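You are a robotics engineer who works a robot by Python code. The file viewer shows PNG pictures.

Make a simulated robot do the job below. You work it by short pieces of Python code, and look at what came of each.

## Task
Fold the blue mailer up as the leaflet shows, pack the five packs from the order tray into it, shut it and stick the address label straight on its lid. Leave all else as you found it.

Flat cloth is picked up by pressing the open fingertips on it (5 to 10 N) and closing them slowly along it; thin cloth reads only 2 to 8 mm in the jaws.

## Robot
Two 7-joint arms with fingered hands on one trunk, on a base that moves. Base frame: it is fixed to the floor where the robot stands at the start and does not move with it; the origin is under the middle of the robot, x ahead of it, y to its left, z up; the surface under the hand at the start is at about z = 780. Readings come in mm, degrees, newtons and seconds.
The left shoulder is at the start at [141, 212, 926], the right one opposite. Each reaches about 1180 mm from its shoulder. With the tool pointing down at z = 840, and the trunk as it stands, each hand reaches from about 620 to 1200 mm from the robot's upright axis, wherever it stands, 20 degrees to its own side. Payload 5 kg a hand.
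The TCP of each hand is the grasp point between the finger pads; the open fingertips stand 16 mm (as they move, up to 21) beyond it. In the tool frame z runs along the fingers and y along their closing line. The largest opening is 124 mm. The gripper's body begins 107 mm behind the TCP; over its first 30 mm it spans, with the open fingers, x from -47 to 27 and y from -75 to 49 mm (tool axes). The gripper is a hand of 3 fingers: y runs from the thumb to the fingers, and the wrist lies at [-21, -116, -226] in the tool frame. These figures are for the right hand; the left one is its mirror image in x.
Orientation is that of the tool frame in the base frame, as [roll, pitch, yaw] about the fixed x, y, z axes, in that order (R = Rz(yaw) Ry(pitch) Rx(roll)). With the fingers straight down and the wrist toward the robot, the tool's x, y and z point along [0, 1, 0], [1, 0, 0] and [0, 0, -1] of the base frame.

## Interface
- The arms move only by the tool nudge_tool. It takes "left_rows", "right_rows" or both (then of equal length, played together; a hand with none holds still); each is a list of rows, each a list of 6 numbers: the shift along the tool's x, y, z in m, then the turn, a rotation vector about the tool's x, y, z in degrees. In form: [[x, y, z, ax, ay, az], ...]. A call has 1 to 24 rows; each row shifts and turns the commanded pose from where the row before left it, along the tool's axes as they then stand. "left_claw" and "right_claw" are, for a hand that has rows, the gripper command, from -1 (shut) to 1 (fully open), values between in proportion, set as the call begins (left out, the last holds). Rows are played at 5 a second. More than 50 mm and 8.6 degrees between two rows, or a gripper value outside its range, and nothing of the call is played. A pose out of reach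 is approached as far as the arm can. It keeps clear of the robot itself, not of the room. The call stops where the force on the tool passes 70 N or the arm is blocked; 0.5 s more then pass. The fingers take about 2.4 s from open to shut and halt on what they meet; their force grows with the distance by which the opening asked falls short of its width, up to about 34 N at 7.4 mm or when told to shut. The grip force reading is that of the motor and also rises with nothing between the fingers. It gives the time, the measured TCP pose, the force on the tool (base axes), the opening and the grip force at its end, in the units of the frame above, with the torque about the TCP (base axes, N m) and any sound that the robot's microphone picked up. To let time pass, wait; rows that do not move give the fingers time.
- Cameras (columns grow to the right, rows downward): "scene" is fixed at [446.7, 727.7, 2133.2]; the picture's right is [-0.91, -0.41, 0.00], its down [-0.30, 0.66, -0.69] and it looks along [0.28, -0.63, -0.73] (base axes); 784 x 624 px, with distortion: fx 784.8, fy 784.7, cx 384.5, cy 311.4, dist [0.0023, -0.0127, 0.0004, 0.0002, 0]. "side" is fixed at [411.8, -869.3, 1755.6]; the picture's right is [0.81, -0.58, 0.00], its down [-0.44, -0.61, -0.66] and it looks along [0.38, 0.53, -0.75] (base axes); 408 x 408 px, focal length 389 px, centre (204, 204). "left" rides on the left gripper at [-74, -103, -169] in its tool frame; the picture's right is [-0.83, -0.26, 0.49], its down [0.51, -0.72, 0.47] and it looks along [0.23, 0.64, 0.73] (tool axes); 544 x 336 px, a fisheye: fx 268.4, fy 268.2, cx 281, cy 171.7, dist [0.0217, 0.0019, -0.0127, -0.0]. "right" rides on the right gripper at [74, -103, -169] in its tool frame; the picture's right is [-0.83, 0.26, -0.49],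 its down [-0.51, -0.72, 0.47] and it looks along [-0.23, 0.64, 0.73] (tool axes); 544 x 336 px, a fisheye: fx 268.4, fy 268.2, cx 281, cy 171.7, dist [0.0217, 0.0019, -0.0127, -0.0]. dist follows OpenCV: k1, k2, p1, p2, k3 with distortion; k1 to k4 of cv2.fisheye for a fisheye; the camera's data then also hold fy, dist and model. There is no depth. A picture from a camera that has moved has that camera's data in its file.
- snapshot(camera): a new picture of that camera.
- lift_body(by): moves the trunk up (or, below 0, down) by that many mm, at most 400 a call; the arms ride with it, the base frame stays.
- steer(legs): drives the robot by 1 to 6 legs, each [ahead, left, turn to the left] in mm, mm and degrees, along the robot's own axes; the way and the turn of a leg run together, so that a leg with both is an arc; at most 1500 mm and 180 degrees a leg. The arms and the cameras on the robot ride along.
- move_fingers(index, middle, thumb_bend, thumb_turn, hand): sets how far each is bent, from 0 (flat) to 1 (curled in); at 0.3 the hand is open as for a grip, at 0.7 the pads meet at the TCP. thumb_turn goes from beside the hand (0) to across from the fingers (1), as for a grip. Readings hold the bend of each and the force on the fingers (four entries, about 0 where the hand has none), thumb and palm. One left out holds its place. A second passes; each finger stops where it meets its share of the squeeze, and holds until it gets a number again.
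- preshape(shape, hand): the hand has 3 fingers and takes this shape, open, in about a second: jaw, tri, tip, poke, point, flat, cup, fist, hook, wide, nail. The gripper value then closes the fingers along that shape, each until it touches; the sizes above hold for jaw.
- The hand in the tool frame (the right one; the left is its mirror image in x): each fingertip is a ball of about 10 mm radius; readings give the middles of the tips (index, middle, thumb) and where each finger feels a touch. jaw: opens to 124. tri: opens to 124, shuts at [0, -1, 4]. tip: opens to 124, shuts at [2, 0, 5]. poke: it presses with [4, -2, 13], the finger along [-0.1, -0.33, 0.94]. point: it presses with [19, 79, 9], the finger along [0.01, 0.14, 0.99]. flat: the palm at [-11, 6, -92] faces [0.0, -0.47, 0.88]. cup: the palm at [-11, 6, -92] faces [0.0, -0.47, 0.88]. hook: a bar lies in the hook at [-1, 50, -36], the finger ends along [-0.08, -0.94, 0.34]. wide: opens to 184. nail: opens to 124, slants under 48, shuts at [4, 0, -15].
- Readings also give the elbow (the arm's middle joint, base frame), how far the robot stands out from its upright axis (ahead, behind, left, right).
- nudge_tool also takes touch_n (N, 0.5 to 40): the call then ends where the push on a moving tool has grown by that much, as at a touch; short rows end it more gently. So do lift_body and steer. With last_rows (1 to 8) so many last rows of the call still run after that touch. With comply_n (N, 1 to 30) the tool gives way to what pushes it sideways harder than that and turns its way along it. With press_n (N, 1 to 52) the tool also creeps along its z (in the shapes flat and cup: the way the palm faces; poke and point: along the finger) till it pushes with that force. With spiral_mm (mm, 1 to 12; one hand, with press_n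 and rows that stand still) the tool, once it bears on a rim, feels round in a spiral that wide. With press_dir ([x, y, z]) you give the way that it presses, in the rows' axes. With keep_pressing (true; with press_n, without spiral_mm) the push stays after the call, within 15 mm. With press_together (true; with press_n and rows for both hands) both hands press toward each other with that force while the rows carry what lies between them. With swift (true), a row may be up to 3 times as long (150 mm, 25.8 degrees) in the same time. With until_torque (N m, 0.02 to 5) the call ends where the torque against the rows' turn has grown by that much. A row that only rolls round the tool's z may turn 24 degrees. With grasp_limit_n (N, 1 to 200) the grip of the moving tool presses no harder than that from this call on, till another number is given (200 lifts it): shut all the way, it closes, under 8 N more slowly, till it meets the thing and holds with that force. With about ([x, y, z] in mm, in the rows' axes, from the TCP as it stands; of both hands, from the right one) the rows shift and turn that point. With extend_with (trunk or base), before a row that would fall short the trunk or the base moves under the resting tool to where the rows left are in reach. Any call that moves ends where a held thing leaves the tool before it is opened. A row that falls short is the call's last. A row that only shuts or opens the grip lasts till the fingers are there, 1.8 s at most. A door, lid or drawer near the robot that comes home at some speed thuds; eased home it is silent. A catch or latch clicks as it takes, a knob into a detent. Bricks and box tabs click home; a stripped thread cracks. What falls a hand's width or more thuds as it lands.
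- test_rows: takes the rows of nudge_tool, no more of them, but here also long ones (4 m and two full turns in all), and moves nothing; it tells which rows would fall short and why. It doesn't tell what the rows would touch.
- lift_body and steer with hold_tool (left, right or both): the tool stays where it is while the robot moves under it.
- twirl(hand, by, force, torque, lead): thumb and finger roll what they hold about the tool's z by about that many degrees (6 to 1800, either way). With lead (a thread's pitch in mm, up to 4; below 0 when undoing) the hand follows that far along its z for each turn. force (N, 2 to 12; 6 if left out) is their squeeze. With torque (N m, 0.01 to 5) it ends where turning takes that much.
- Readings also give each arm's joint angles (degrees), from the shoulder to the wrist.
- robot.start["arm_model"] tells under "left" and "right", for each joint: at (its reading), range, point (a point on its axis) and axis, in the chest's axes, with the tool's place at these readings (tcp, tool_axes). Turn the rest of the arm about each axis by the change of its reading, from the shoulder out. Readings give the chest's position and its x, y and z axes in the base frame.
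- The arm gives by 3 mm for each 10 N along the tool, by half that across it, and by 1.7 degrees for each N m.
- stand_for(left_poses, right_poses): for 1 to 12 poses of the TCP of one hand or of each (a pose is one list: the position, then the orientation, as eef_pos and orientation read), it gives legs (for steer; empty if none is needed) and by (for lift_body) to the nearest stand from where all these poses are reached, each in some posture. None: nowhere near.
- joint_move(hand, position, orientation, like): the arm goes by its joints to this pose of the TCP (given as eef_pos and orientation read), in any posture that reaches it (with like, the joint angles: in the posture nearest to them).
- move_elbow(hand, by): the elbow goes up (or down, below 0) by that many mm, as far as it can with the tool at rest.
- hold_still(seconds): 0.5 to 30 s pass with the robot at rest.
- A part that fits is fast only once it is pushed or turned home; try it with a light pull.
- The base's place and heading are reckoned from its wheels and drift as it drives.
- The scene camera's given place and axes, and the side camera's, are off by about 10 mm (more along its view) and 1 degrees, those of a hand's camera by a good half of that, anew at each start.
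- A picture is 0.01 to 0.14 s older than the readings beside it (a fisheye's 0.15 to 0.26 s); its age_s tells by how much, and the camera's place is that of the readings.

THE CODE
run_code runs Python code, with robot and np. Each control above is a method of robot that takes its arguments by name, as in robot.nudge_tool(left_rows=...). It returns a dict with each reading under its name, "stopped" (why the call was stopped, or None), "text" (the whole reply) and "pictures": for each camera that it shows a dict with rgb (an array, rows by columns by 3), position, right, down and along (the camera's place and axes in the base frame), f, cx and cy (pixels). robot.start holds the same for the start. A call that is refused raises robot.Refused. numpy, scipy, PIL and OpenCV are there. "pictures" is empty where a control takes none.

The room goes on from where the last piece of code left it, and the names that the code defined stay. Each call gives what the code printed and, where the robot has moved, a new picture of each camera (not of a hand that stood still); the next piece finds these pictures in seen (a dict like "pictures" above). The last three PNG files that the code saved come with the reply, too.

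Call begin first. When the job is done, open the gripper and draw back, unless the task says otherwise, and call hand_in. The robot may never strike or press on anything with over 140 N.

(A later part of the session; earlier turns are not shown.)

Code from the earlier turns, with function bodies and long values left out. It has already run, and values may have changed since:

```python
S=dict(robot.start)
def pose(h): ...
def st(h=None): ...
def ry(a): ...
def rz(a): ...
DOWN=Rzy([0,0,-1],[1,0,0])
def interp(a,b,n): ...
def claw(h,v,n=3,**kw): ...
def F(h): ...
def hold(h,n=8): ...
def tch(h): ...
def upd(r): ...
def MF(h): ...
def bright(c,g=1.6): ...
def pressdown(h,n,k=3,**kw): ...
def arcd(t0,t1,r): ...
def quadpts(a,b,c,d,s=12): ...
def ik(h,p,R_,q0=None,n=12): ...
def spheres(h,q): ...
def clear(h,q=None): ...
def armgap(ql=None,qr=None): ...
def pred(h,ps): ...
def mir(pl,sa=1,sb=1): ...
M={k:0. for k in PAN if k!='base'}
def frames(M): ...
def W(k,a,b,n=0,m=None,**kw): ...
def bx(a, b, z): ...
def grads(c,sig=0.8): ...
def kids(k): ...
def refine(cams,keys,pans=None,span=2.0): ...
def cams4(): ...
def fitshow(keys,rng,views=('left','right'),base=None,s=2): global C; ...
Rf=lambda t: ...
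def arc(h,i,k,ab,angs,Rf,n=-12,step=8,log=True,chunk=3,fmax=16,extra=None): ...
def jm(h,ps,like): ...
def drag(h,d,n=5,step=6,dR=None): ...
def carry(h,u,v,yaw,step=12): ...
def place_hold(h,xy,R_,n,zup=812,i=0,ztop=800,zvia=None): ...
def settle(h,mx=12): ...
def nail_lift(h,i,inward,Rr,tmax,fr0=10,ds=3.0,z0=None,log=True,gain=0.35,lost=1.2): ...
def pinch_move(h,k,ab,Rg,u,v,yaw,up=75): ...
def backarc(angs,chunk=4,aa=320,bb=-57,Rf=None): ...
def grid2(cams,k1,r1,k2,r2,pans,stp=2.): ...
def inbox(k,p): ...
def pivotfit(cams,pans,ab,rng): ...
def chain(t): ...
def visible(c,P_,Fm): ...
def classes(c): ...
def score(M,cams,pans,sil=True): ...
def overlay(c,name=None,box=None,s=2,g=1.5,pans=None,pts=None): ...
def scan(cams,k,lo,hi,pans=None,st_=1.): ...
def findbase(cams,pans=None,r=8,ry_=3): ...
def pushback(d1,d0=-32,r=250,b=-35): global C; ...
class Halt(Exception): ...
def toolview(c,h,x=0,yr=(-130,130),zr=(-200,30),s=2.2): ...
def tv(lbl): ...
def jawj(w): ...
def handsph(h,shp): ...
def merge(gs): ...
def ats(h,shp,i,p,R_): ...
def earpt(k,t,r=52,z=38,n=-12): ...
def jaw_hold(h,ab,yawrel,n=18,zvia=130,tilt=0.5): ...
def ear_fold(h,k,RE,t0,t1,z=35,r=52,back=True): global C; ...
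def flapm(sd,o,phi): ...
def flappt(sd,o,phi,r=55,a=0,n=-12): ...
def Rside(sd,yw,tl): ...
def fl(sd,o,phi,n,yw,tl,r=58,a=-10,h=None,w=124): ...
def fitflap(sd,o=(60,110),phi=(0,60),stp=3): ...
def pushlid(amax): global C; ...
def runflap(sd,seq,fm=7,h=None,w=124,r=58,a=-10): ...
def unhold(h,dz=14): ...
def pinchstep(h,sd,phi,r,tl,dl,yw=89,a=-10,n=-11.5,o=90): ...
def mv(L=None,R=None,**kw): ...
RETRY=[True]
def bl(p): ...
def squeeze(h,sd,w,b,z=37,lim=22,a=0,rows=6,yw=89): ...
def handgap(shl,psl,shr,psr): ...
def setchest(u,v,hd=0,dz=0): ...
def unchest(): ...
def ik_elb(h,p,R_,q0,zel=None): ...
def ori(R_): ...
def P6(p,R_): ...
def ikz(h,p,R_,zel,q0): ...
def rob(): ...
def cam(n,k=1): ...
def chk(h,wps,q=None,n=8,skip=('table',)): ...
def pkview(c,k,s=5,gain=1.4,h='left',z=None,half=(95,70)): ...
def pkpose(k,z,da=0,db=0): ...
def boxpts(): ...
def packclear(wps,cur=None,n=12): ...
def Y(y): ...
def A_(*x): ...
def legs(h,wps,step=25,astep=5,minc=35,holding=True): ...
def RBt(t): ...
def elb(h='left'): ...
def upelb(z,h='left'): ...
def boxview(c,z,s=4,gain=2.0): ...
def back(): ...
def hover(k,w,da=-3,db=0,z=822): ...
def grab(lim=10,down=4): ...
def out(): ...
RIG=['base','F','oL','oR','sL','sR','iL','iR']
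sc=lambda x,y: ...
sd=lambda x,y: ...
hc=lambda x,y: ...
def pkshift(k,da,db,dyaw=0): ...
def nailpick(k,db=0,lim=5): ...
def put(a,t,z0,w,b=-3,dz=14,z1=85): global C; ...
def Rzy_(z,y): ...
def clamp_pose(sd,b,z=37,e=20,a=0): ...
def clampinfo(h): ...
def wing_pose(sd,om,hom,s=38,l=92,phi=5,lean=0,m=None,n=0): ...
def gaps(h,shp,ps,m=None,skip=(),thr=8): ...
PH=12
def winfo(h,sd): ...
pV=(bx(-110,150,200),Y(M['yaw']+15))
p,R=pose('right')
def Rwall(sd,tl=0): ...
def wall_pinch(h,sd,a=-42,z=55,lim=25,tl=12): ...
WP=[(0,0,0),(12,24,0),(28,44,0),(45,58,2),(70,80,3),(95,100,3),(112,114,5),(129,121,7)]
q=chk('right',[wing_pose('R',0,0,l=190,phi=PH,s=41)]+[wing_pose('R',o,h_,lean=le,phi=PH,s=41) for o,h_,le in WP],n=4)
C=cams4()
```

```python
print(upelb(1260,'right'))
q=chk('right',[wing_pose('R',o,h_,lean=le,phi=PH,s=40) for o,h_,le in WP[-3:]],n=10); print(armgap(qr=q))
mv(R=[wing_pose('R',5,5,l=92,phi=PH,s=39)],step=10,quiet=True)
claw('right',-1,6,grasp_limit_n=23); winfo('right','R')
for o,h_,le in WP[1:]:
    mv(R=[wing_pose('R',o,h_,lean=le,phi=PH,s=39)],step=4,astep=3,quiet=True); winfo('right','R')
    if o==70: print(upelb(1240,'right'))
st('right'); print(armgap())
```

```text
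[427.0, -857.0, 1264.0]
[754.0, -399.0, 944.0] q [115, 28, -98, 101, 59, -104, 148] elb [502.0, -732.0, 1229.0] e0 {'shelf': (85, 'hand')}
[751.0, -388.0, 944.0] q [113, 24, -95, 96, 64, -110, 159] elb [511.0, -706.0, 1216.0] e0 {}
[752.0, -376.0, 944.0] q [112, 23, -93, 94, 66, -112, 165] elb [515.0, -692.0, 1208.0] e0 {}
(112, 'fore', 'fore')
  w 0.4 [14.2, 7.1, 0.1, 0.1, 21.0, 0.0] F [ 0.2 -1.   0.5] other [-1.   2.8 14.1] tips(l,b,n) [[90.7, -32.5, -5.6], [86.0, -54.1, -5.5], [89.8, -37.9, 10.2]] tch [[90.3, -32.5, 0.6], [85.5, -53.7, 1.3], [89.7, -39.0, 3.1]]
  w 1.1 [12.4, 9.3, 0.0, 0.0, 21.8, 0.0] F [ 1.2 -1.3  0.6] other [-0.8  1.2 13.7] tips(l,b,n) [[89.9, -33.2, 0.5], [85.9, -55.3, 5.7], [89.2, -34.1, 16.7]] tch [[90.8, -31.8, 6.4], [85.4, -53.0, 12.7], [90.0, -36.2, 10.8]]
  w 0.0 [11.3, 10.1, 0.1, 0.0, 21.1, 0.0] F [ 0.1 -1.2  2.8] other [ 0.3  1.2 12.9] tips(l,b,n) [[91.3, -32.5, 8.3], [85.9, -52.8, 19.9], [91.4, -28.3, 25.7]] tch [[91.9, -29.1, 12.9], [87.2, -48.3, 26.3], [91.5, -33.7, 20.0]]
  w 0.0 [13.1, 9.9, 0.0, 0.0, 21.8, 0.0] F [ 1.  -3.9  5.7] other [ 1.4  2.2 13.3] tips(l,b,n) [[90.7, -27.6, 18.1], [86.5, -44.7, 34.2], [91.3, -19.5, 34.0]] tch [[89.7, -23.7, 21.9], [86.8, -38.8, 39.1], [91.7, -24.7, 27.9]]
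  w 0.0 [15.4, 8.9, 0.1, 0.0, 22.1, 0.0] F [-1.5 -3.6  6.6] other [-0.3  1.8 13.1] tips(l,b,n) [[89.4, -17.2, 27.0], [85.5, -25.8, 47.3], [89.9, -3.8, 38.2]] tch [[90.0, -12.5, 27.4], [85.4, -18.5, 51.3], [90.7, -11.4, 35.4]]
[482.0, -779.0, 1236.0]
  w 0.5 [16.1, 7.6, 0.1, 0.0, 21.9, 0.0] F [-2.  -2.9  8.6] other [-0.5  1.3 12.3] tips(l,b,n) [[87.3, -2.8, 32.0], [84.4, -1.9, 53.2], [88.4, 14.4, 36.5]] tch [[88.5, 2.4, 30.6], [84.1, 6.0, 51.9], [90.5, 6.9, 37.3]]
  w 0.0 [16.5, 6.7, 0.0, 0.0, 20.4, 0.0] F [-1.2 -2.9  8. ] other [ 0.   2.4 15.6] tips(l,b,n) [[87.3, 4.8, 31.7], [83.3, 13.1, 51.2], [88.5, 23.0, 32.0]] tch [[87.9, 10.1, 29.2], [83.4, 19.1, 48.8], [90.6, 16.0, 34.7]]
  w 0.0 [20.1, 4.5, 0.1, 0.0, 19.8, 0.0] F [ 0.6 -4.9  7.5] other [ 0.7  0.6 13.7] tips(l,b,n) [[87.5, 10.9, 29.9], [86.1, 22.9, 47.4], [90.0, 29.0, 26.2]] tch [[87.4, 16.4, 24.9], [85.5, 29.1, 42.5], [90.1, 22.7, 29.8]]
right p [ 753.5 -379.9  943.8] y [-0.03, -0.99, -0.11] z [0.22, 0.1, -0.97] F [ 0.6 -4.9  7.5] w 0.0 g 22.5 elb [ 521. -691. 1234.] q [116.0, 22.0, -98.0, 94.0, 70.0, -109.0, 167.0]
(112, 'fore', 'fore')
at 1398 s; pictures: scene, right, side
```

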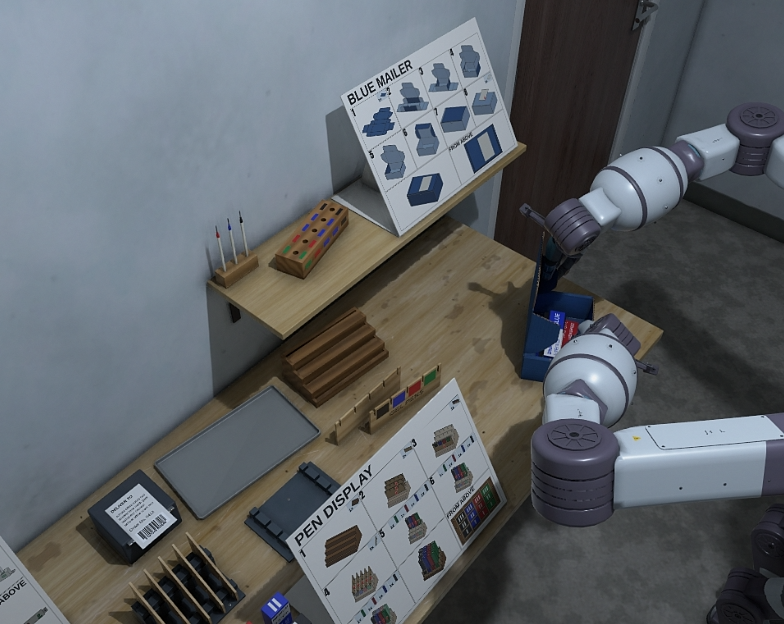

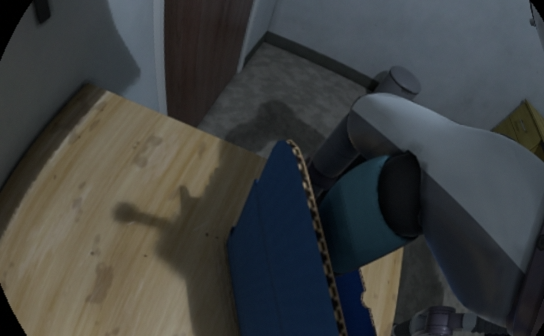

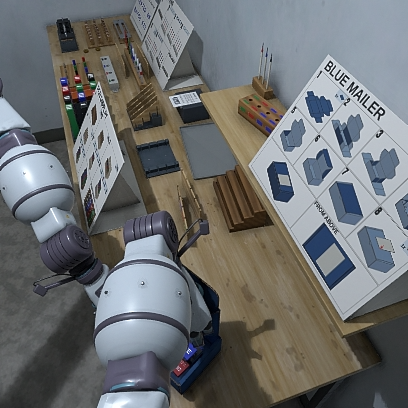

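```python
mv(R=[wing_pose('R',133,123,lean=7,phi=PH,s=39)],step=4,astep=3,quiet=True); winfo('right','R')
mv(R=[wing_pose('R',110,110,lean=5,phi=PH,s=39),wing_pose('R',90,90,lean=2,phi=PH,s=39)],step=5,astep=4,quiet=True); winfo('right','R')
claw('right',30/62-1,4,grasp_limit_n=200); winfo('right','R')
mv(R=[wing_pose('R',88,86,l=155,lean=0,phi=PH,s=42),(bx(-20,-140,260),Y(M['yaw']-30))],step=15,quiet=True)
pV=(bx(-110,-150,200),Y(M['yaw']-15)); mv(R=[pV],quiet=True)
C=cams4(); M['wR']=87; print(refine(C[2:],['u','v','yaw'],pans=RIG,span=2),refine(C[3:],['Bk','lid','tuck','wR','wL'],span=3))
print([ (w,round(score({**M,'wR':w},C[3:],['wR']))) for w in range(76,100,2)])
overlay(C[3],'a.png');
```

```text
w 1.0 [18.0, 4.6, 0.0, 0.0, 19.5, 0.0] F [ 2.6 -5.1  2.6] other [-1.3  1.4 14.6] tips(l,b,n) [[86.3, 18.4, 28.2], [81.3, 29.4, 44.4], [87.9, 35.7, 22.7]] tch [[85.8, 22.6, 23.7], [82.3, 35.4, 40.7], [87.8, 29.8, 28.2]]
  w 0.2 [15.2, 5.9, 0.0, 0.0, 20.8, 0.0] F [0.6 1.  0.2] other [-1.8  0.6 14.1] tips(l,b,n) [[89.1, -7.6, 30.0], [83.2, -8.8, 52.3], [88.0, 9.7, 38.1]] tch [[87.6, -1.1, 29.6], [84.2, -1.0, 52.5], [87.8, 1.5, 37.0]]
  w 31.5 [0.1, 0.0, 0.1, 0.0, 0.0, 0.0] F [ 0.1 -0.7  0.3] other [-0.9  0.8 14. ] tips(l,b,n) [[87.0, -23.7, 28.2], [82.4, -23.9, 50.3], [89.7, 25.9, 37.6]] tch []
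{'u': 681.6, 'v': -331.2, 'yaw': 28.4} {'Bk': 91.6, 'lid': 0.7, 'tuck': 3.9, 'wR': 91.4, 'wL': 91.1}
[(76, 1254), (78, 1258), (80, 1264), (82, 1272), (84, 1277), (86, 1288), (88, 1305), (90, 1312), (92, 1315), (94, 1303), (96, 1297), (98, 1293)]
at 1408 s; pictures: scene, right, side, a.png
```

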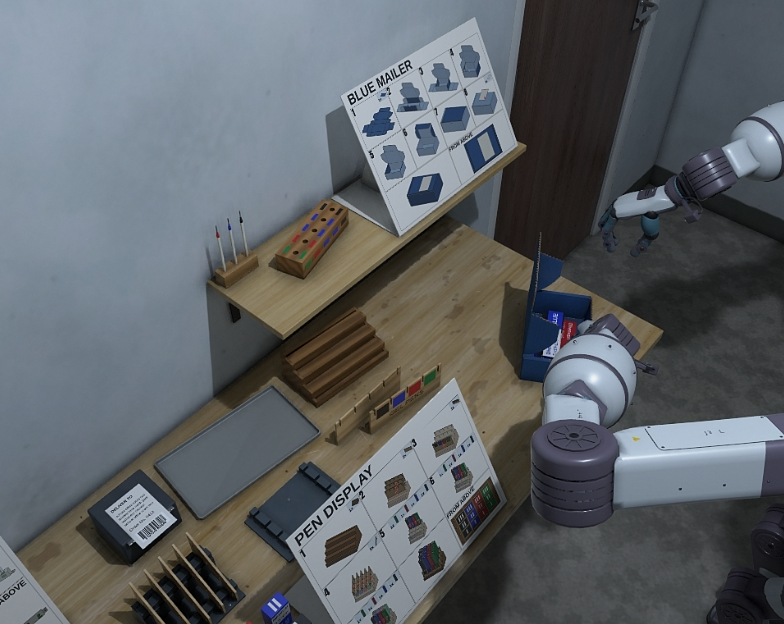

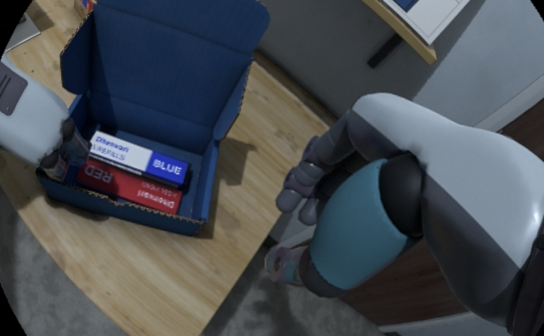

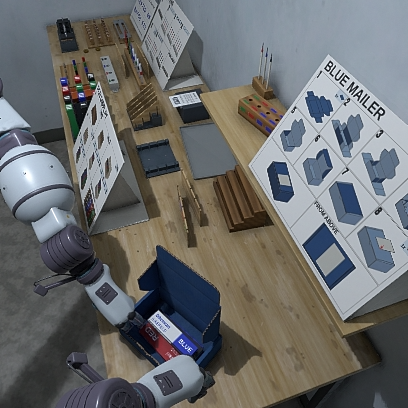

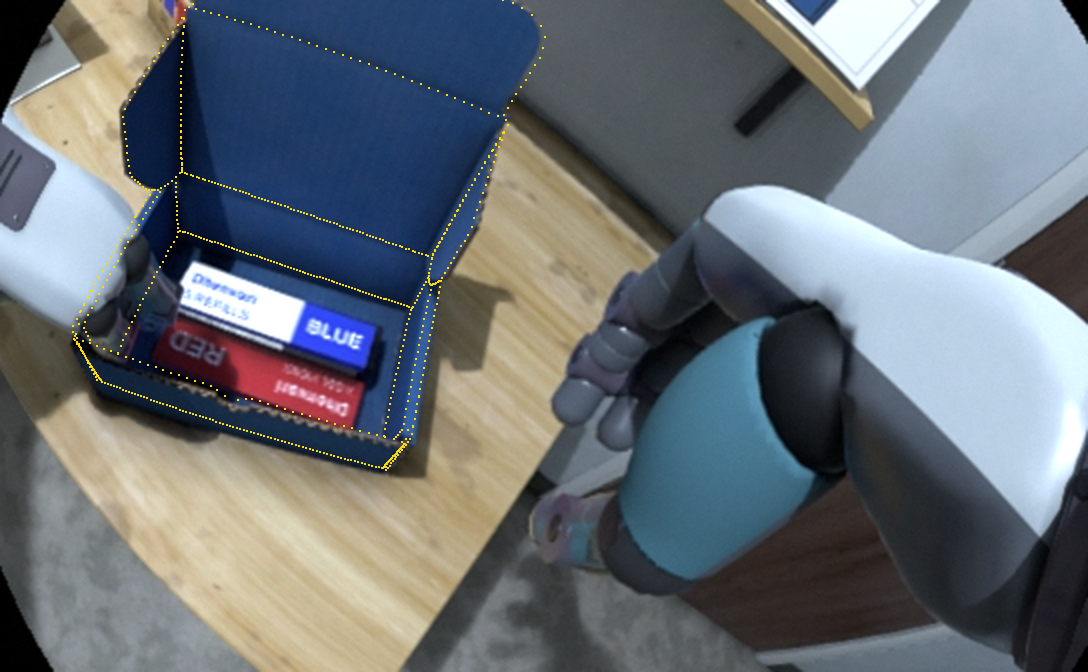

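```python
M.update(Bk=89,lid=2.5,tuck=5,wL=91,wR=91)
def tuck_pose(be,lid,hb,d=42,b=-58,n=0,m=None):
    m={**(m or M),'lid':lid}; p=W('tuck',274+d,b,n,m=m,tuck=be); Rw=frames({**m,'tuck':hb})['tuck'][0]
    return (p,Rzy_(-Rw[:,0],-Rw[:,2]))
TP=[(5,2.5,5),(20,-3,32),(45,-10,56),(70,-16,77),(92,-20,94),(110,-22,105)]
q=S['right_joint angles']; q=chk('right',[tuck_pose(5,2.5,5,d=110)],q=q)
for be,ld,hb in TP:
    ps=tuck_pose(be,ld,hb); q=chk('right',[ps],q=q,skip=())
    print('   ',be,{k:v for k,v in gaps('right',3,ps,m={**M,'tuck':be,'lid':ld}).items() if k[1]!='tuck'},armgap(qr=q),handgap(3,pose('left'),3,ps) if handgap.__code__.co_argcount==4 else '')
```

```text
[757.0, -356.0, 1095.0] q [134, 41, -104, 109, 69, -52, 51] elb [435.0, -830.0, 1348.0] e0 {}
[764.0, -353.0, 1028.0] q [129, 40, -106, 108, 62, -49, 55] elb [447.0, -824.0, 1315.0] e0 {}
    5 {} (154, 'fore', 'cam') (157, 'palm', 't2')
[769.0, -350.0, 1026.0] q [117, 47, -99, 117, 24, -44, 75] elb [419.0, -868.0, 1236.0] e0 {}
    20 {} (132, 'fore', 'cam') (140, 'wrist', 'cam')
[773.0, -348.0, 1018.0] q [101, 49, -90, 119, -9, -42, 89] elb [391.0, -883.0, 1148.0] e0 {}
    45 {} (102, 'hand', 'cam') (116, 'palm', 'cam')
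[776.0, -346.0, 1005.0] q [86, 48, -81, 116, -41, -40, 105] elb [363.0, -877.0, 1066.0] e0 {}
    70 {} (59, 'hand', 'cam') (66, 'palm', 'cam')
[779.0, -345.0, 991.0] q [76, 45, -77, 110, -70, -43, 124] elb [345.0, -858.0, 1011.0] e0 {}
    92 {} (27, 'hand', 'cam') (31, 'i1', 'cam')
[781.0, -344.0, 977.0] q [74, 42, -77, 104, -87, -50, 136] elb [345.0, -840.0, 987.0] e0 {'table': (54, 'fore')}
    110 {} (23, 'hand', 'cam') (28, 'i1', 'cam')
at 1408 s; pictures: none, as the robot has not moved
```

```python
def tinfo(h='right'):
    f=lambda p:np.round(bl(np.array(p)),1).tolist()
    print('  w',S[h+'_width'],S[h+'_finger forces'],'F',np.round(rz(-M['yaw'])@F(h),1),'other',F('left' if h=='right' else 'right'),'tch',[None if t is None else f(t) for t in (tch(h) or [])])
mid=(bx(-30,-110,330),Y(M['yaw']-5)); top_=tuck_pose(5,2.5,5,d=100)
print(merge([gaps('right',36,ps) for ps in interp(pose('right'),mid,6)+interp(mid,top_,8)]))
mv(R=[mid,top_],right_claw=36/62-1,quiet=True)
C=cams4(); print(refine(C[2:],['u','v','yaw'],pans=RIG,span=2),refine(C[2:],['lid','tuck'],span=3)); overlay(C[3],'a.png')
mv(R=[tuck_pose(M['tuck'],M['lid'],M['tuck'])],step=12,quiet=True)
claw('right',-1,6,grasp_limit_n=25); tinfo()
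for be,ld,hb in TP[1:4]:
    mv(R=[tuck_pose(be,ld,hb)],step=4,astep=3,quiet=True); tinfo()
C=cams4(); Mw=dict(M); M.update(tuck=70,lid=-16); print(refine(C,['lid','tuck'],span=4))
overlay(C[3],'b.png'); overlay(C[0],'c.png',box=(470,200,680,420),s=4); M.update(Mw)
```

```text
{}
{'u': 682.6, 'v': -330.2, 'yaw': 28.8} {'lid': 0.5, 'tuck': 1.0}
  w 0.6 [16.8, 4.5, 0.0, 0.1, 20.8, 0.1] F [ 1.1 -0.2  0.4] other [ 1.6  1.3 12.3] tch [[71.6, -51.9, 241.8], [70.7, -75.9, 243.1], [69.0, -60.5, 243.4]]
  w 0.0 [17.0, 5.9, 0.1, 0.1, 23.8, 0.0] F [-0.8 -0.  -0.9] other [ 1.6 -0.1 13.9] tch [[70.1, -48.8, 245.2], [70.2, -72.2, 245.9], [67.2, -56.8, 240.6]]
  w 1.1 [19.5, 6.1, 0.0, 0.0, 23.9, 0.0] F [-0.7  3.2  7.5] other [ 2.8  0.8 12.6] tch [[74.6, -50.7, 241.6], [73.1, -72.3, 242.6], [72.3, -56.9, 237.4]]
  w 0.2 [20.4, 6.3, 0.1, 0.1, 20.0, 0.0] F [0.2 2.2 8.2] other [ 2.1  0.9 13.6] tch [[82.1, -48.5, 223.8], [81.4, -73.2, 225.9], [80.2, -57.3, 222.9]]
{'lid': -15.2, 'tuck': 73.0}
at 1420 s; pictures: scene, right, side, a.png, b.png, c.png
```

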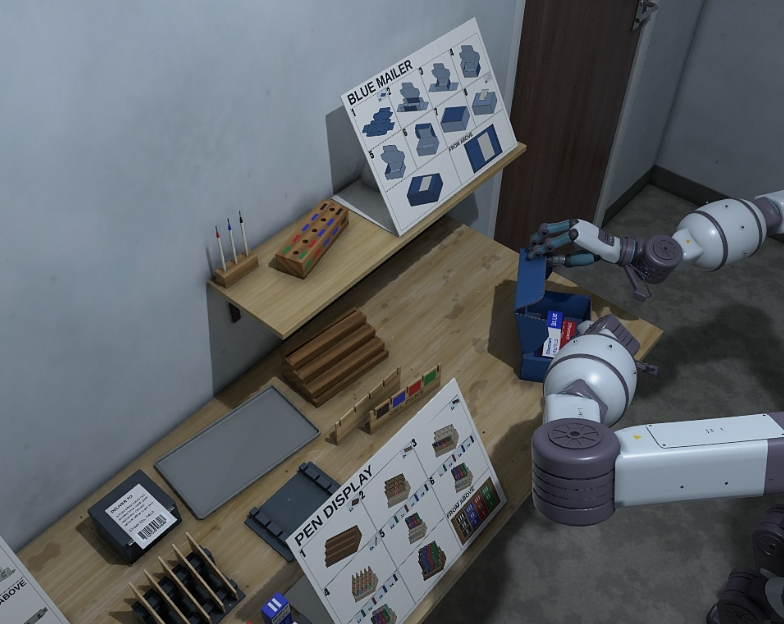

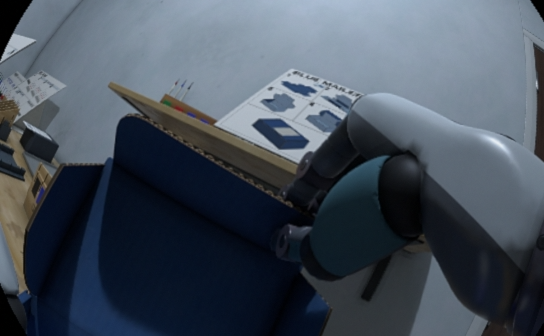

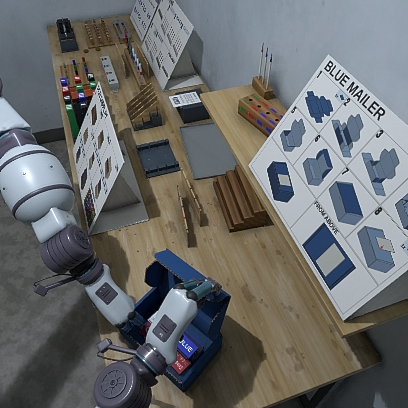

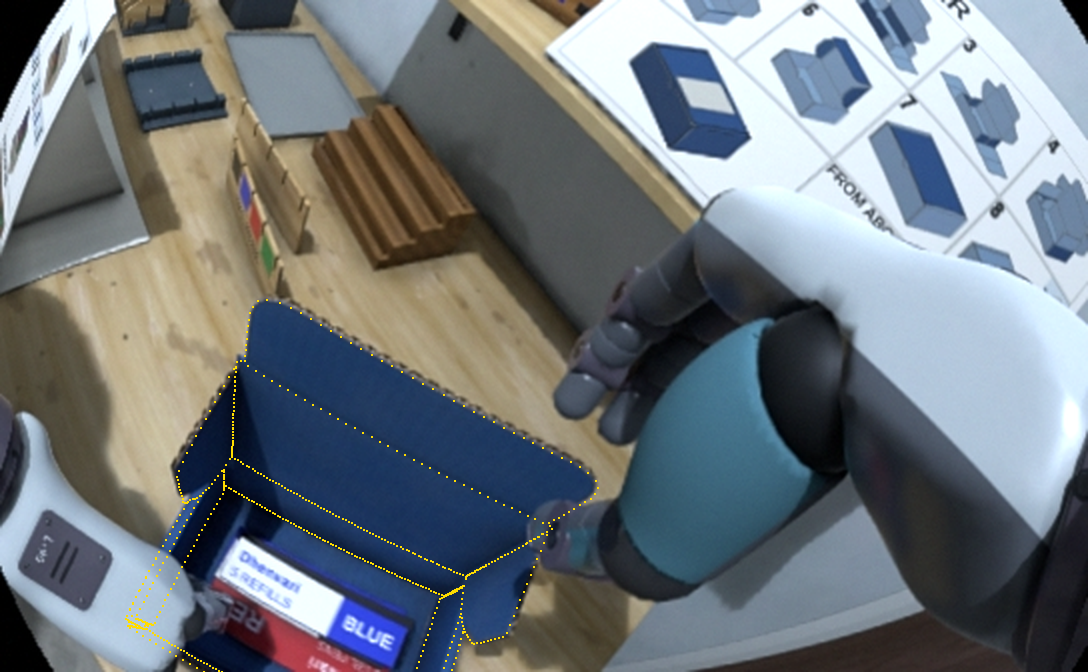

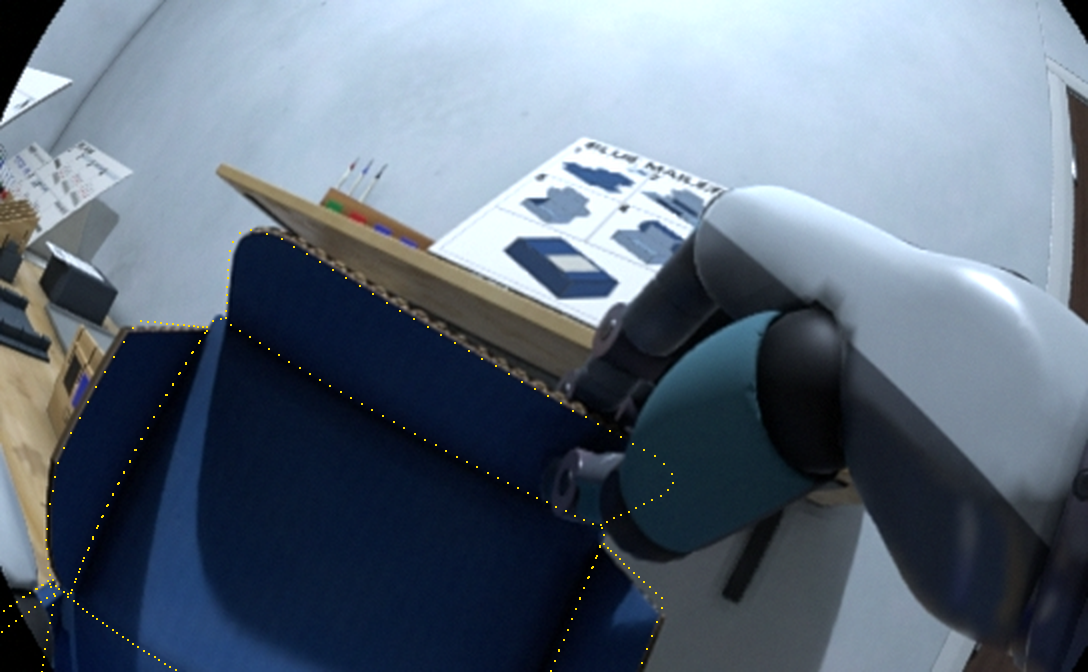

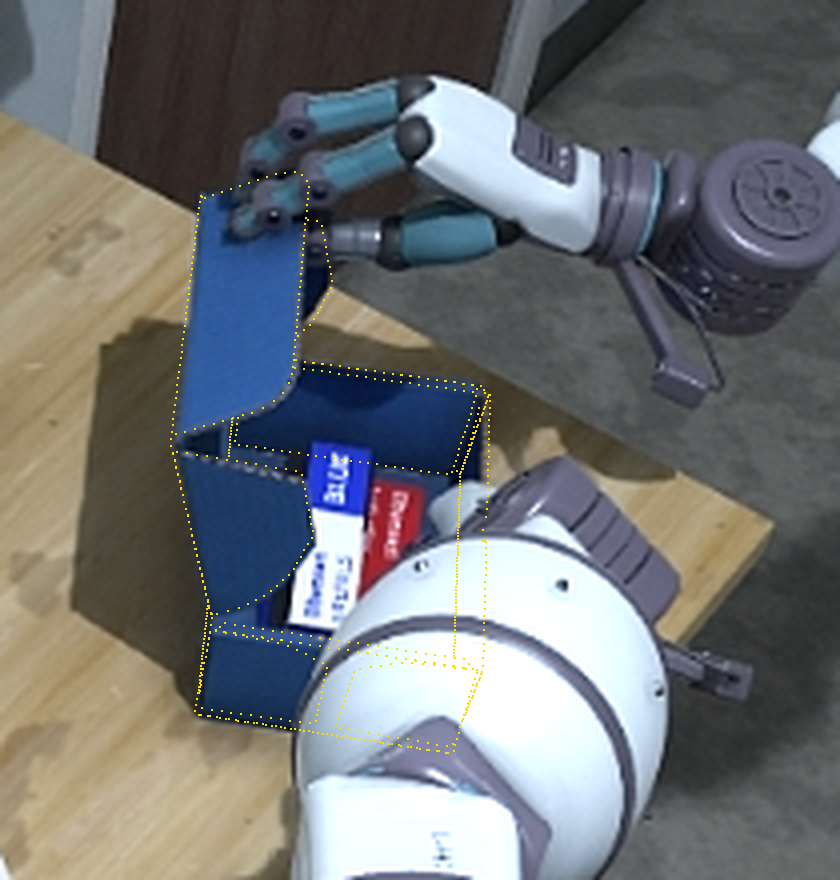

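```python
for be,ld,hb in [(90,-20,93),(106,-22,103)]:
    mv(R=[tuck_pose(be,ld,hb)],step=4,astep=3,quiet=True); tinfo()
st('right'); print(armgap())
C=cams4(); Mw=dict(M); M.update(tuck=107,lid=-22); print(refine(C,['lid','tuck'],span=4),refine(C,['Bk','lid','tuck'],span=2))
overlay(C[3],'b.png'); overlay(C[0],'c.png',box=(470,200,680,420),s=4); M.update(Mw)
```

```text
w 0.2 [20.9, 6.2, 0.0, 0.1, 19.3, 0.0] F [-0.2  1.1  8.8] other [ 2.1  0.8 13.4] tch [[85.1, -47.2, 209.7], [83.7, -72.2, 210.0], [80.4, -56.7, 208.1]]
  w 0.2 [23.2, 5.5, 0.0, 0.1, 19.5, 0.1] F [0.6 2.8 8.1] other [ 2.6  0.7 14.1] tch [[87.6, -48.4, 199.6], [85.1, -72.9, 199.8], [80.9, -56.6, 196.7]]
right p [ 780.9 -342.4  980.9] y [0.15, 0.08, 0.99] z [0.86, 0.47, -0.17] F [-0.8  2.8  8.1] w 0.2 g 25.2 elb [ 332. -832.  977.] q [70.0, 42.0, -72.0, 103.0, -87.0, -45.0, 135.0]
(21, 'hand', 'cam')
{'lid': -19.5, 'tuck': 110.9} {'Bk': 87.5, 'lid': -17.2, 'tuck': 111.3}
at 1422 s; pictures: scene, right, side, b.png, c.png
```

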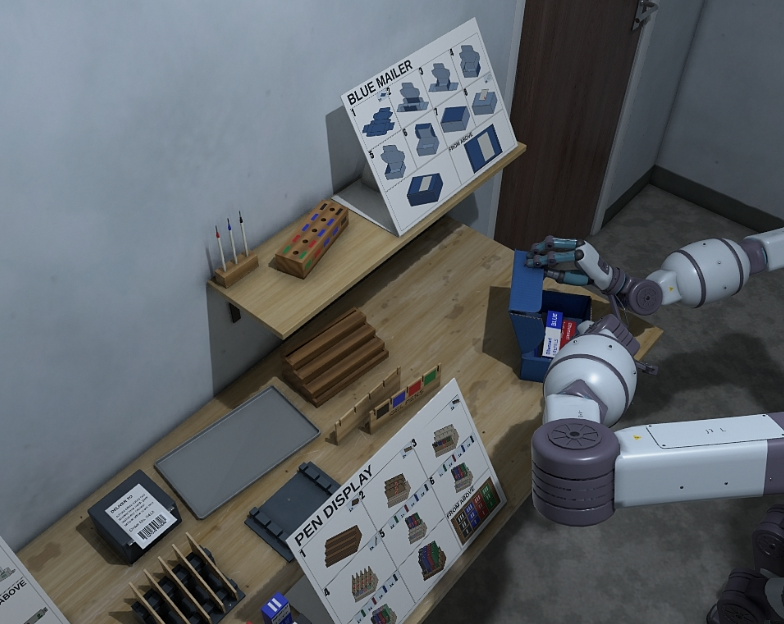

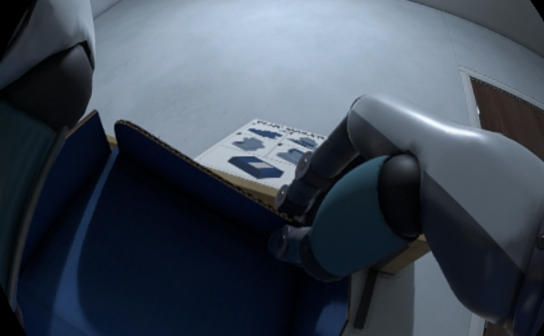

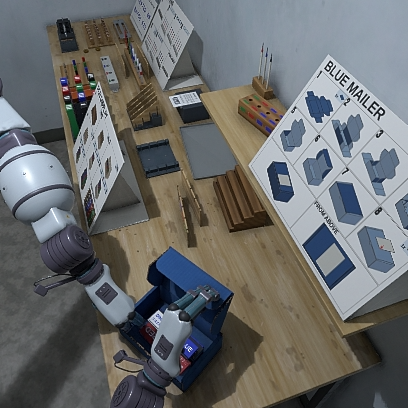

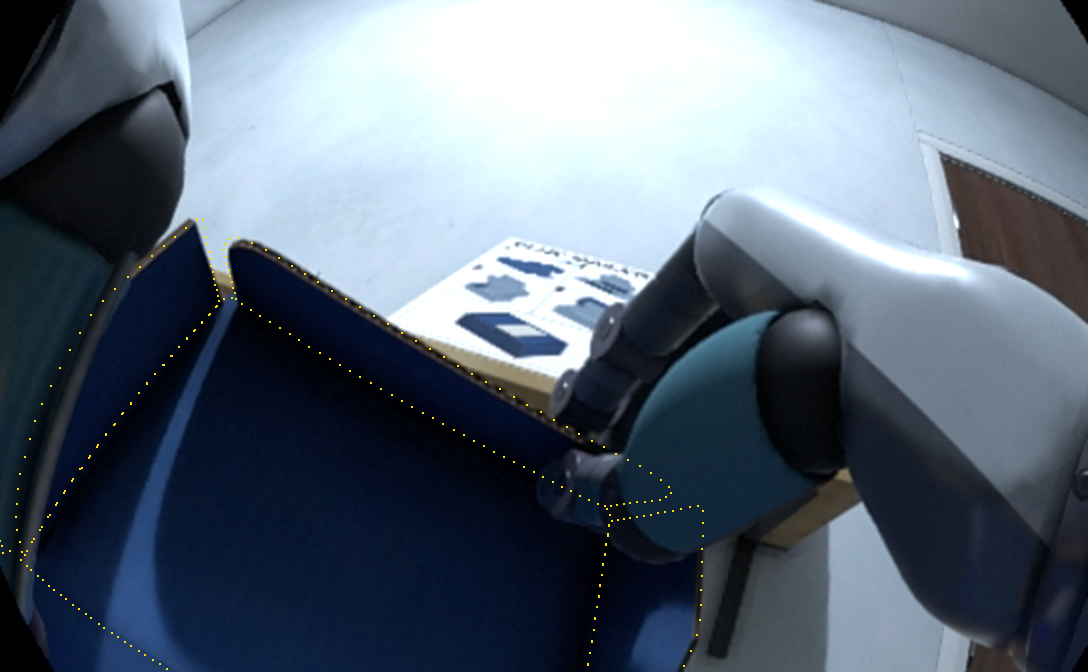

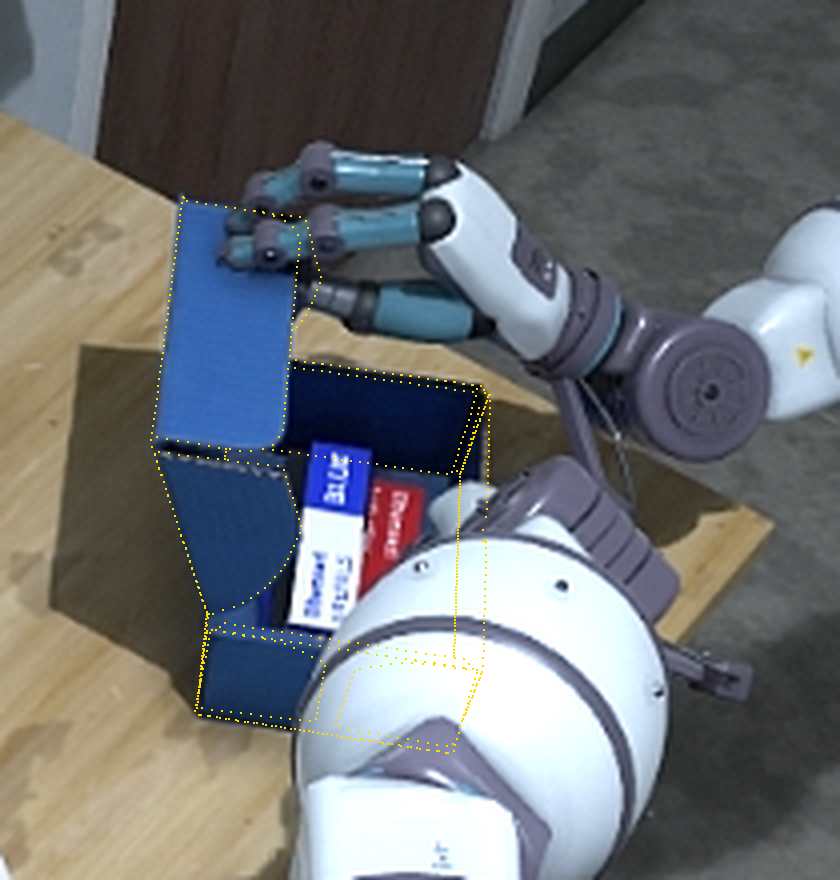

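```python
mv(R=[tuck_pose(88,-13,88),tuck_pose(73,-4,73)],step=5,astep=4,quiet=True); tinfo()
claw('right',34/62-1,4,grasp_limit_n=200); tinfo()
mv(R=[tuck_pose(73,-4,70,d=100)],step=12,quiet=True)
pV=(bx(-60,-190,230),Y(M['yaw']+35)); mid=(bx(-50,-100,290),rz(M['yaw']+10)@ry(-35)@DOWN)
mv(R=[mid,pV],quiet=True); st('right')
C=cams4(); M.update(tuck=75,lid=-4); print(refine(C[2:],['u','v','yaw'],pans=RIG,span=2),refine(C,['Bk','lid','tuck'],span=4))
overlay(C[3],'b.png'); overlay(C[0],'c.png',box=(470,200,680,420),s=4);
```

```text
w 0.0 [20.1, 3.7, 0.1, 0.1, 20.6, 0.1] F [0.5 4.  3. ] other [ 1.5  0.6 13.3] tch [[50.3, -47.5, 215.9], [49.6, -72.6, 217.6], [44.1, -56.9, 214.2]]
  w 35.9 [0.1, 0.1, 0.0, 0.0, 0.0, 0.0] F [-0.5  0.2  0.1] other [ 0.9  2.2 14.6] tch []
right p [ 720.8 -525.7 1010.2] y [0.44, 0.9, 0.0] z [-0.0, 0.01, -1.0] F [ 0.2 -0.6 -0.6] w 35.9 g 0.0 elb [ 357. -918. 1312.] q [132.0, 56.0, -112.0, 102.0, 113.0, -45.0, -27.0]
{'u': 683.4, 'v': -331.8, 'yaw': 29.1} {'Bk': 87.3, 'lid': 0.4, 'tuck': 74.5}
at 1432 s; pictures: scene, right, side, b.png, c.png
```

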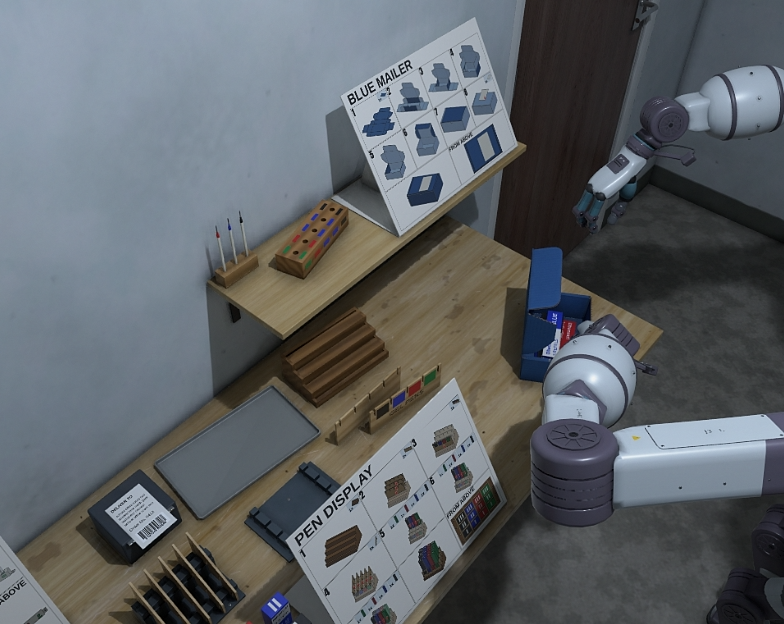

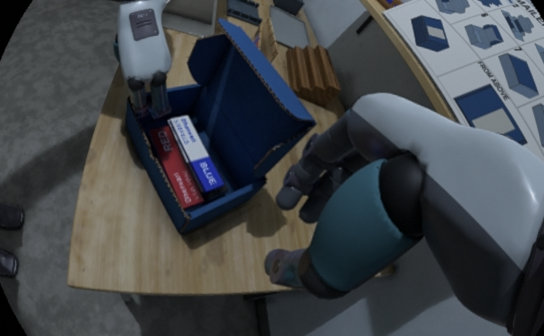

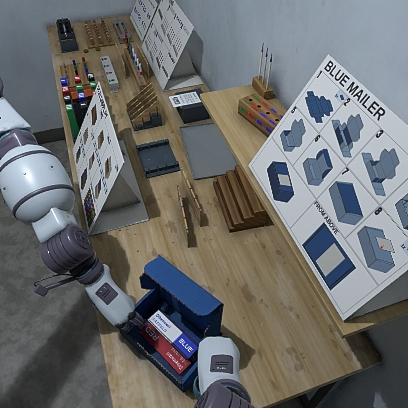

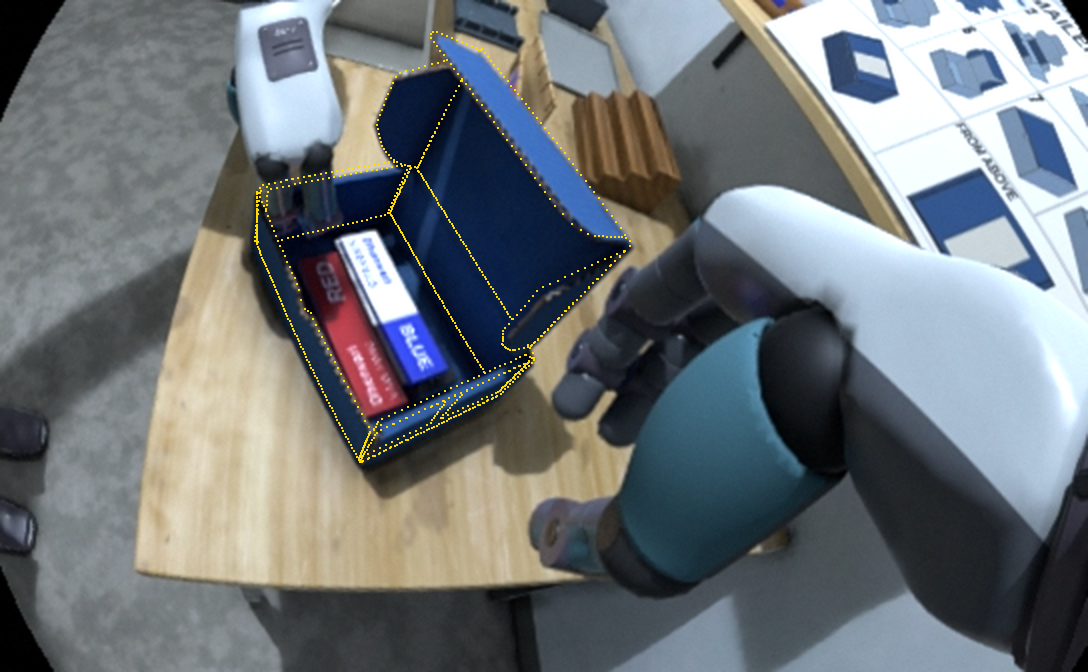

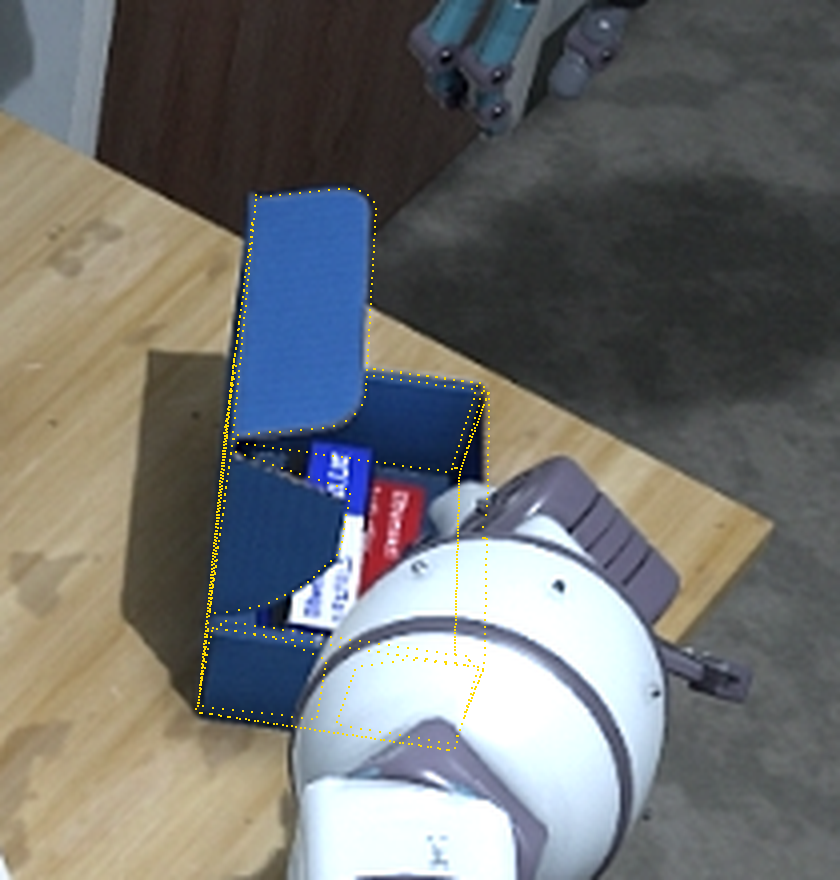

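```python
def lidm(th,be,m=None):
    m=dict(m or M); m['lid']=th+90-m['Bk']; m['tuck']=be; return m
def A_pose(th,l=85,lean=55,b=-15,m=None,fgap=0.5,zf=57):
    m=lidm(th,75,m); Rb=rz(m['yaw'])
    t=W('lid',139.5+l,b,-11.5,m=m); f=W('Bk',69.5+zf-1.5,b,-11-fgap,m=m)
    y=f-t; w=np.linalg.norm(y); y/=w; bh=Rb@[0,1,0]; zin=np.cross(y,bh); zin*=np.sign(zin@(Rb@[-1,0,-1.]))
    z=zin*np.cos(np.radians(lean))+bh*np.sin(np.radians(lean)); R_=Rzy_(z,y)
    # thumb tip at (0,-w/2,3); the finger that leads toward the wall is put on it
    p=t-R_@[0,-w/2,3.5]
    return (p,R_),w-20
def B_pose(th,be,d=33,b=-15,gap=0,pitch=55,m=None,yw=0):
    m=lidm(th,be,m); c=W('tuck',274+d,b,-11.5-gap,m=m); R_=rz(m['yaw']+yw)@ry(-pitch)@DOWN
    return (c-R_@[-4,2.6,4],R_)
M0=dict(M)
for yw in(-20,-8):
    M.update(yaw=yw,u=690,v=-340); print('yaw',yw)
    q=np.array(S['right_joint angles'])
    for th in(-4,20,40,55,68,90):
        ps,w=A_pose(th); q=chk('right',[ps],q=q,n=20 if th<0 else 5,skip=()); 
        print('    th',th,'w %.0f'%w,gaps('right',w,ps,m=lidm(th,80)))
        if th==55: qA,psA=q,ps
    ql=chk('left',[B_pose(55,75),B_pose(55,105),B_pose(68,104)],q=[100,50,-80,110,30,-50,60],n=10,skip=())
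    print(armgap(ql=ql,qr=qA),gaps('left','poke',B_pose(68,104),m=lidm(68,104)),handgap('poke',B_pose(55,105),83,psA))
M.update(M0)
```

```text
yaw -20
[767.0, -387.0, 886.0] q [114, 35, -120, 70, 164, -61, 75] elb [471.0, -793.0, 1211.0] e0 {'shelf': (52, 'cam'), 'mleaf': (79, 'cam'), 'table': (43, 'hand')}
    th -4 w 79 {('i3', 'Bk'): 7, ('m2', 'Bk'): -4, ('m3', 'Bk'): -9, ('m3', 'lid'): 3, ('t2', 'lid'): -1}
[751.0, -381.0, 886.0] q [121, 40, -124, 85, 153, -40, 73] elb [451.0, -825.0, 1255.0] e0 {'shelf': (85, 'cam'), 'table': (47, 'hand')}
    th 20 w 83 {('i3', 'Bk'): 6, ('m2', 'Bk'): -1, ('m3', 'Bk'): -10, ('m3', 'lid'): 7, ('t2', 'lid'): -1}
[737.0, -376.0, 881.0] q [127, 40, -132, 96, 142, -22, 75] elb [445.0, -830.0, 1294.0] e0 {'table': (64, 'hand')}
    th 40 w 84 {('i3', 'Bk'): 5, ('m2', 'Bk'): 1, ('m3', 'Bk'): -11, ('t2', 'lid'): -1}
[729.0, -373.0, 874.0] q [135, 35, -144, 102, 135, -5, 79] elb [455.0, -802.0, 1343.0] e0 {'table': (74, 'hand')}
    th 55 w 84 {('i3', 'Bk'): 4, ('m2', 'Bk'): 3, ('m3', 'Bk'): -10, ('i3', 'lid'): 7, ('t2', 'lid'): -1}
[723.0, -371.0, 867.0] q [139, 30, -147, 108, 152, 11, 60] elb [467.0, -766.0, 1379.0] e72 {'table': (79, 'hand')}
    th 68 w 83 {('i3', 'Bk'): 3, ('m2', 'Bk'): 4, ('m3', 'Bk'): -8, ('i3', 'lid'): 6, ('t2', 'lid'): -1}
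[718.0, -369.0, 852.0] q [133, 33, -147, 112, 164, 31, 29] elb [467.0, -787.0, 1332.0] e30 {}
    th 90 w 79 {('i2', 'Bk'): 5, ('i3', 'Bk'): 1, ('m2', 'Bk'): 6, ('m3', 'Bk'): -4, ('i2', 'lid'): 5, ('i3', 'lid'): 3, ('t2', 'lid'): -1}
[616.0, -325.0, 916.0] q [64, 48, -79, 131, -47, -59, 91] elb [277.0, 210.0, 975.0] e0 {}
[626.0, -328.0, 902.0] q [64, 47, -79, 128, -48, -58, 92] elb [279.0, 203.0, 969.0] e0 {}
[618.0, -325.0, 871.0] q [62, 47, -80, 126, -52, -57, 96] elb [267.0, 203.0, 959.0] e0 {}
(171, 'hand', 'hand') {('i3', 'F'): 8, ('i3', 'tuck'): 0} (49, 'i3', 't2')
yaw -8
[776.0, -370.0, 886.0] q [113, 27, -121, 57, 164, -76, 69] elb [502.0, -730.0, 1198.0] e0 {'shelf': (23, 'fore'), 'mleaf': (57, 'fore'), 'table': (42, 'hand')}
    th -4 w 79 {('i3', 'Bk'): 7, ('m2', 'Bk'): -4, ('m3', 'Bk'): -9, ('m3', 'lid'): 3, ('t2', 'lid'): -1}
[758.0, -368.0, 886.0] q [119, 34, -122, 75, 155, -53, 64] elb [478.0, -784.0, 1241.0] e0 {'shelf': (59, 'fore'), 'table': (46, 'hand')}
    th 20 w 83 {('i3', 'Bk'): 6, ('m2', 'Bk'): -1, ('m3', 'Bk'): -10, ('m3', 'lid'): 7, ('t2', 'lid'): -1}
[744.0, -366.0, 881.0] q [122, 38, -126, 87, 145, -35, 62] elb [459.0, -813.0, 1266.0] e0 {'shelf': (79, 'cam'), 'table': (64, 'hand')}
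    th 40 w 84 {('i3', 'Bk'): 5, ('m2', 'Bk'): 1, ('m3', 'Bk'): -11, ('t2', 'lid'): -1}
[735.0, -364.0, 874.0] q [126, 39, -130, 95, 138, -21, 62] elb [451.0, -823.0, 1285.0] e0 {'table': (74, 'hand')}
    th 55 w 84 {('i3', 'Bk'): 4, ('m2', 'Bk'): 3, ('m3', 'Bk'): -10, ('i3', 'lid'): 7, ('t2', 'lid'): -1}
[729.0, -364.0, 867.0] q [130, 37, -138, 100, 132, -6, 63] elb [454.0, -814.0, 1311.0] e0 {'table': (79, 'hand')}
    th 68 w 83 {('i3', 'Bk'): 3, ('m2', 'Bk'): 4, ('m3', 'Bk'): -8, ('i3', 'lid'): 6, ('t2', 'lid'): -1}
[723.0, -363.0, 852.0] q [133, 33, -147, 106, 143, 19, 43] elb [467.0, -787.0, 1332.0] e26 {'table': (82, 'hand')}
    th 90 w 79 {('i2', 'Bk'): 5, ('i3', 'Bk'): 1, ('m2', 'Bk'): 6, ('m3', 'Bk'): -4, ('i2', 'lid'): 5, ('i3', 'lid'): 3, ('t2', 'lid'): -1}
[614.0, -340.0, 916.0] q [69, 39, -85, 130, -47, -79, 88] elb [323.0, 156.0, 956.0] e0 {}
[625.0, -342.0, 902.0] q [68, 39, -86, 127, -47, -78, 89] elb [323.0, 153.0, 954.0] e0 {}
[616.0, -341.0, 871.0] q [66, 39, -87, 125, -51, -78, 92] elb [312.0, 153.0, 944.0] e0 {}
(171, 'hand', 'hand') {('i3', 'F'): 8, ('i3', 'tuck'): 0} (49, 'i3', 't2')
at 1432 s; pictures: none, as the robot has not moved
```

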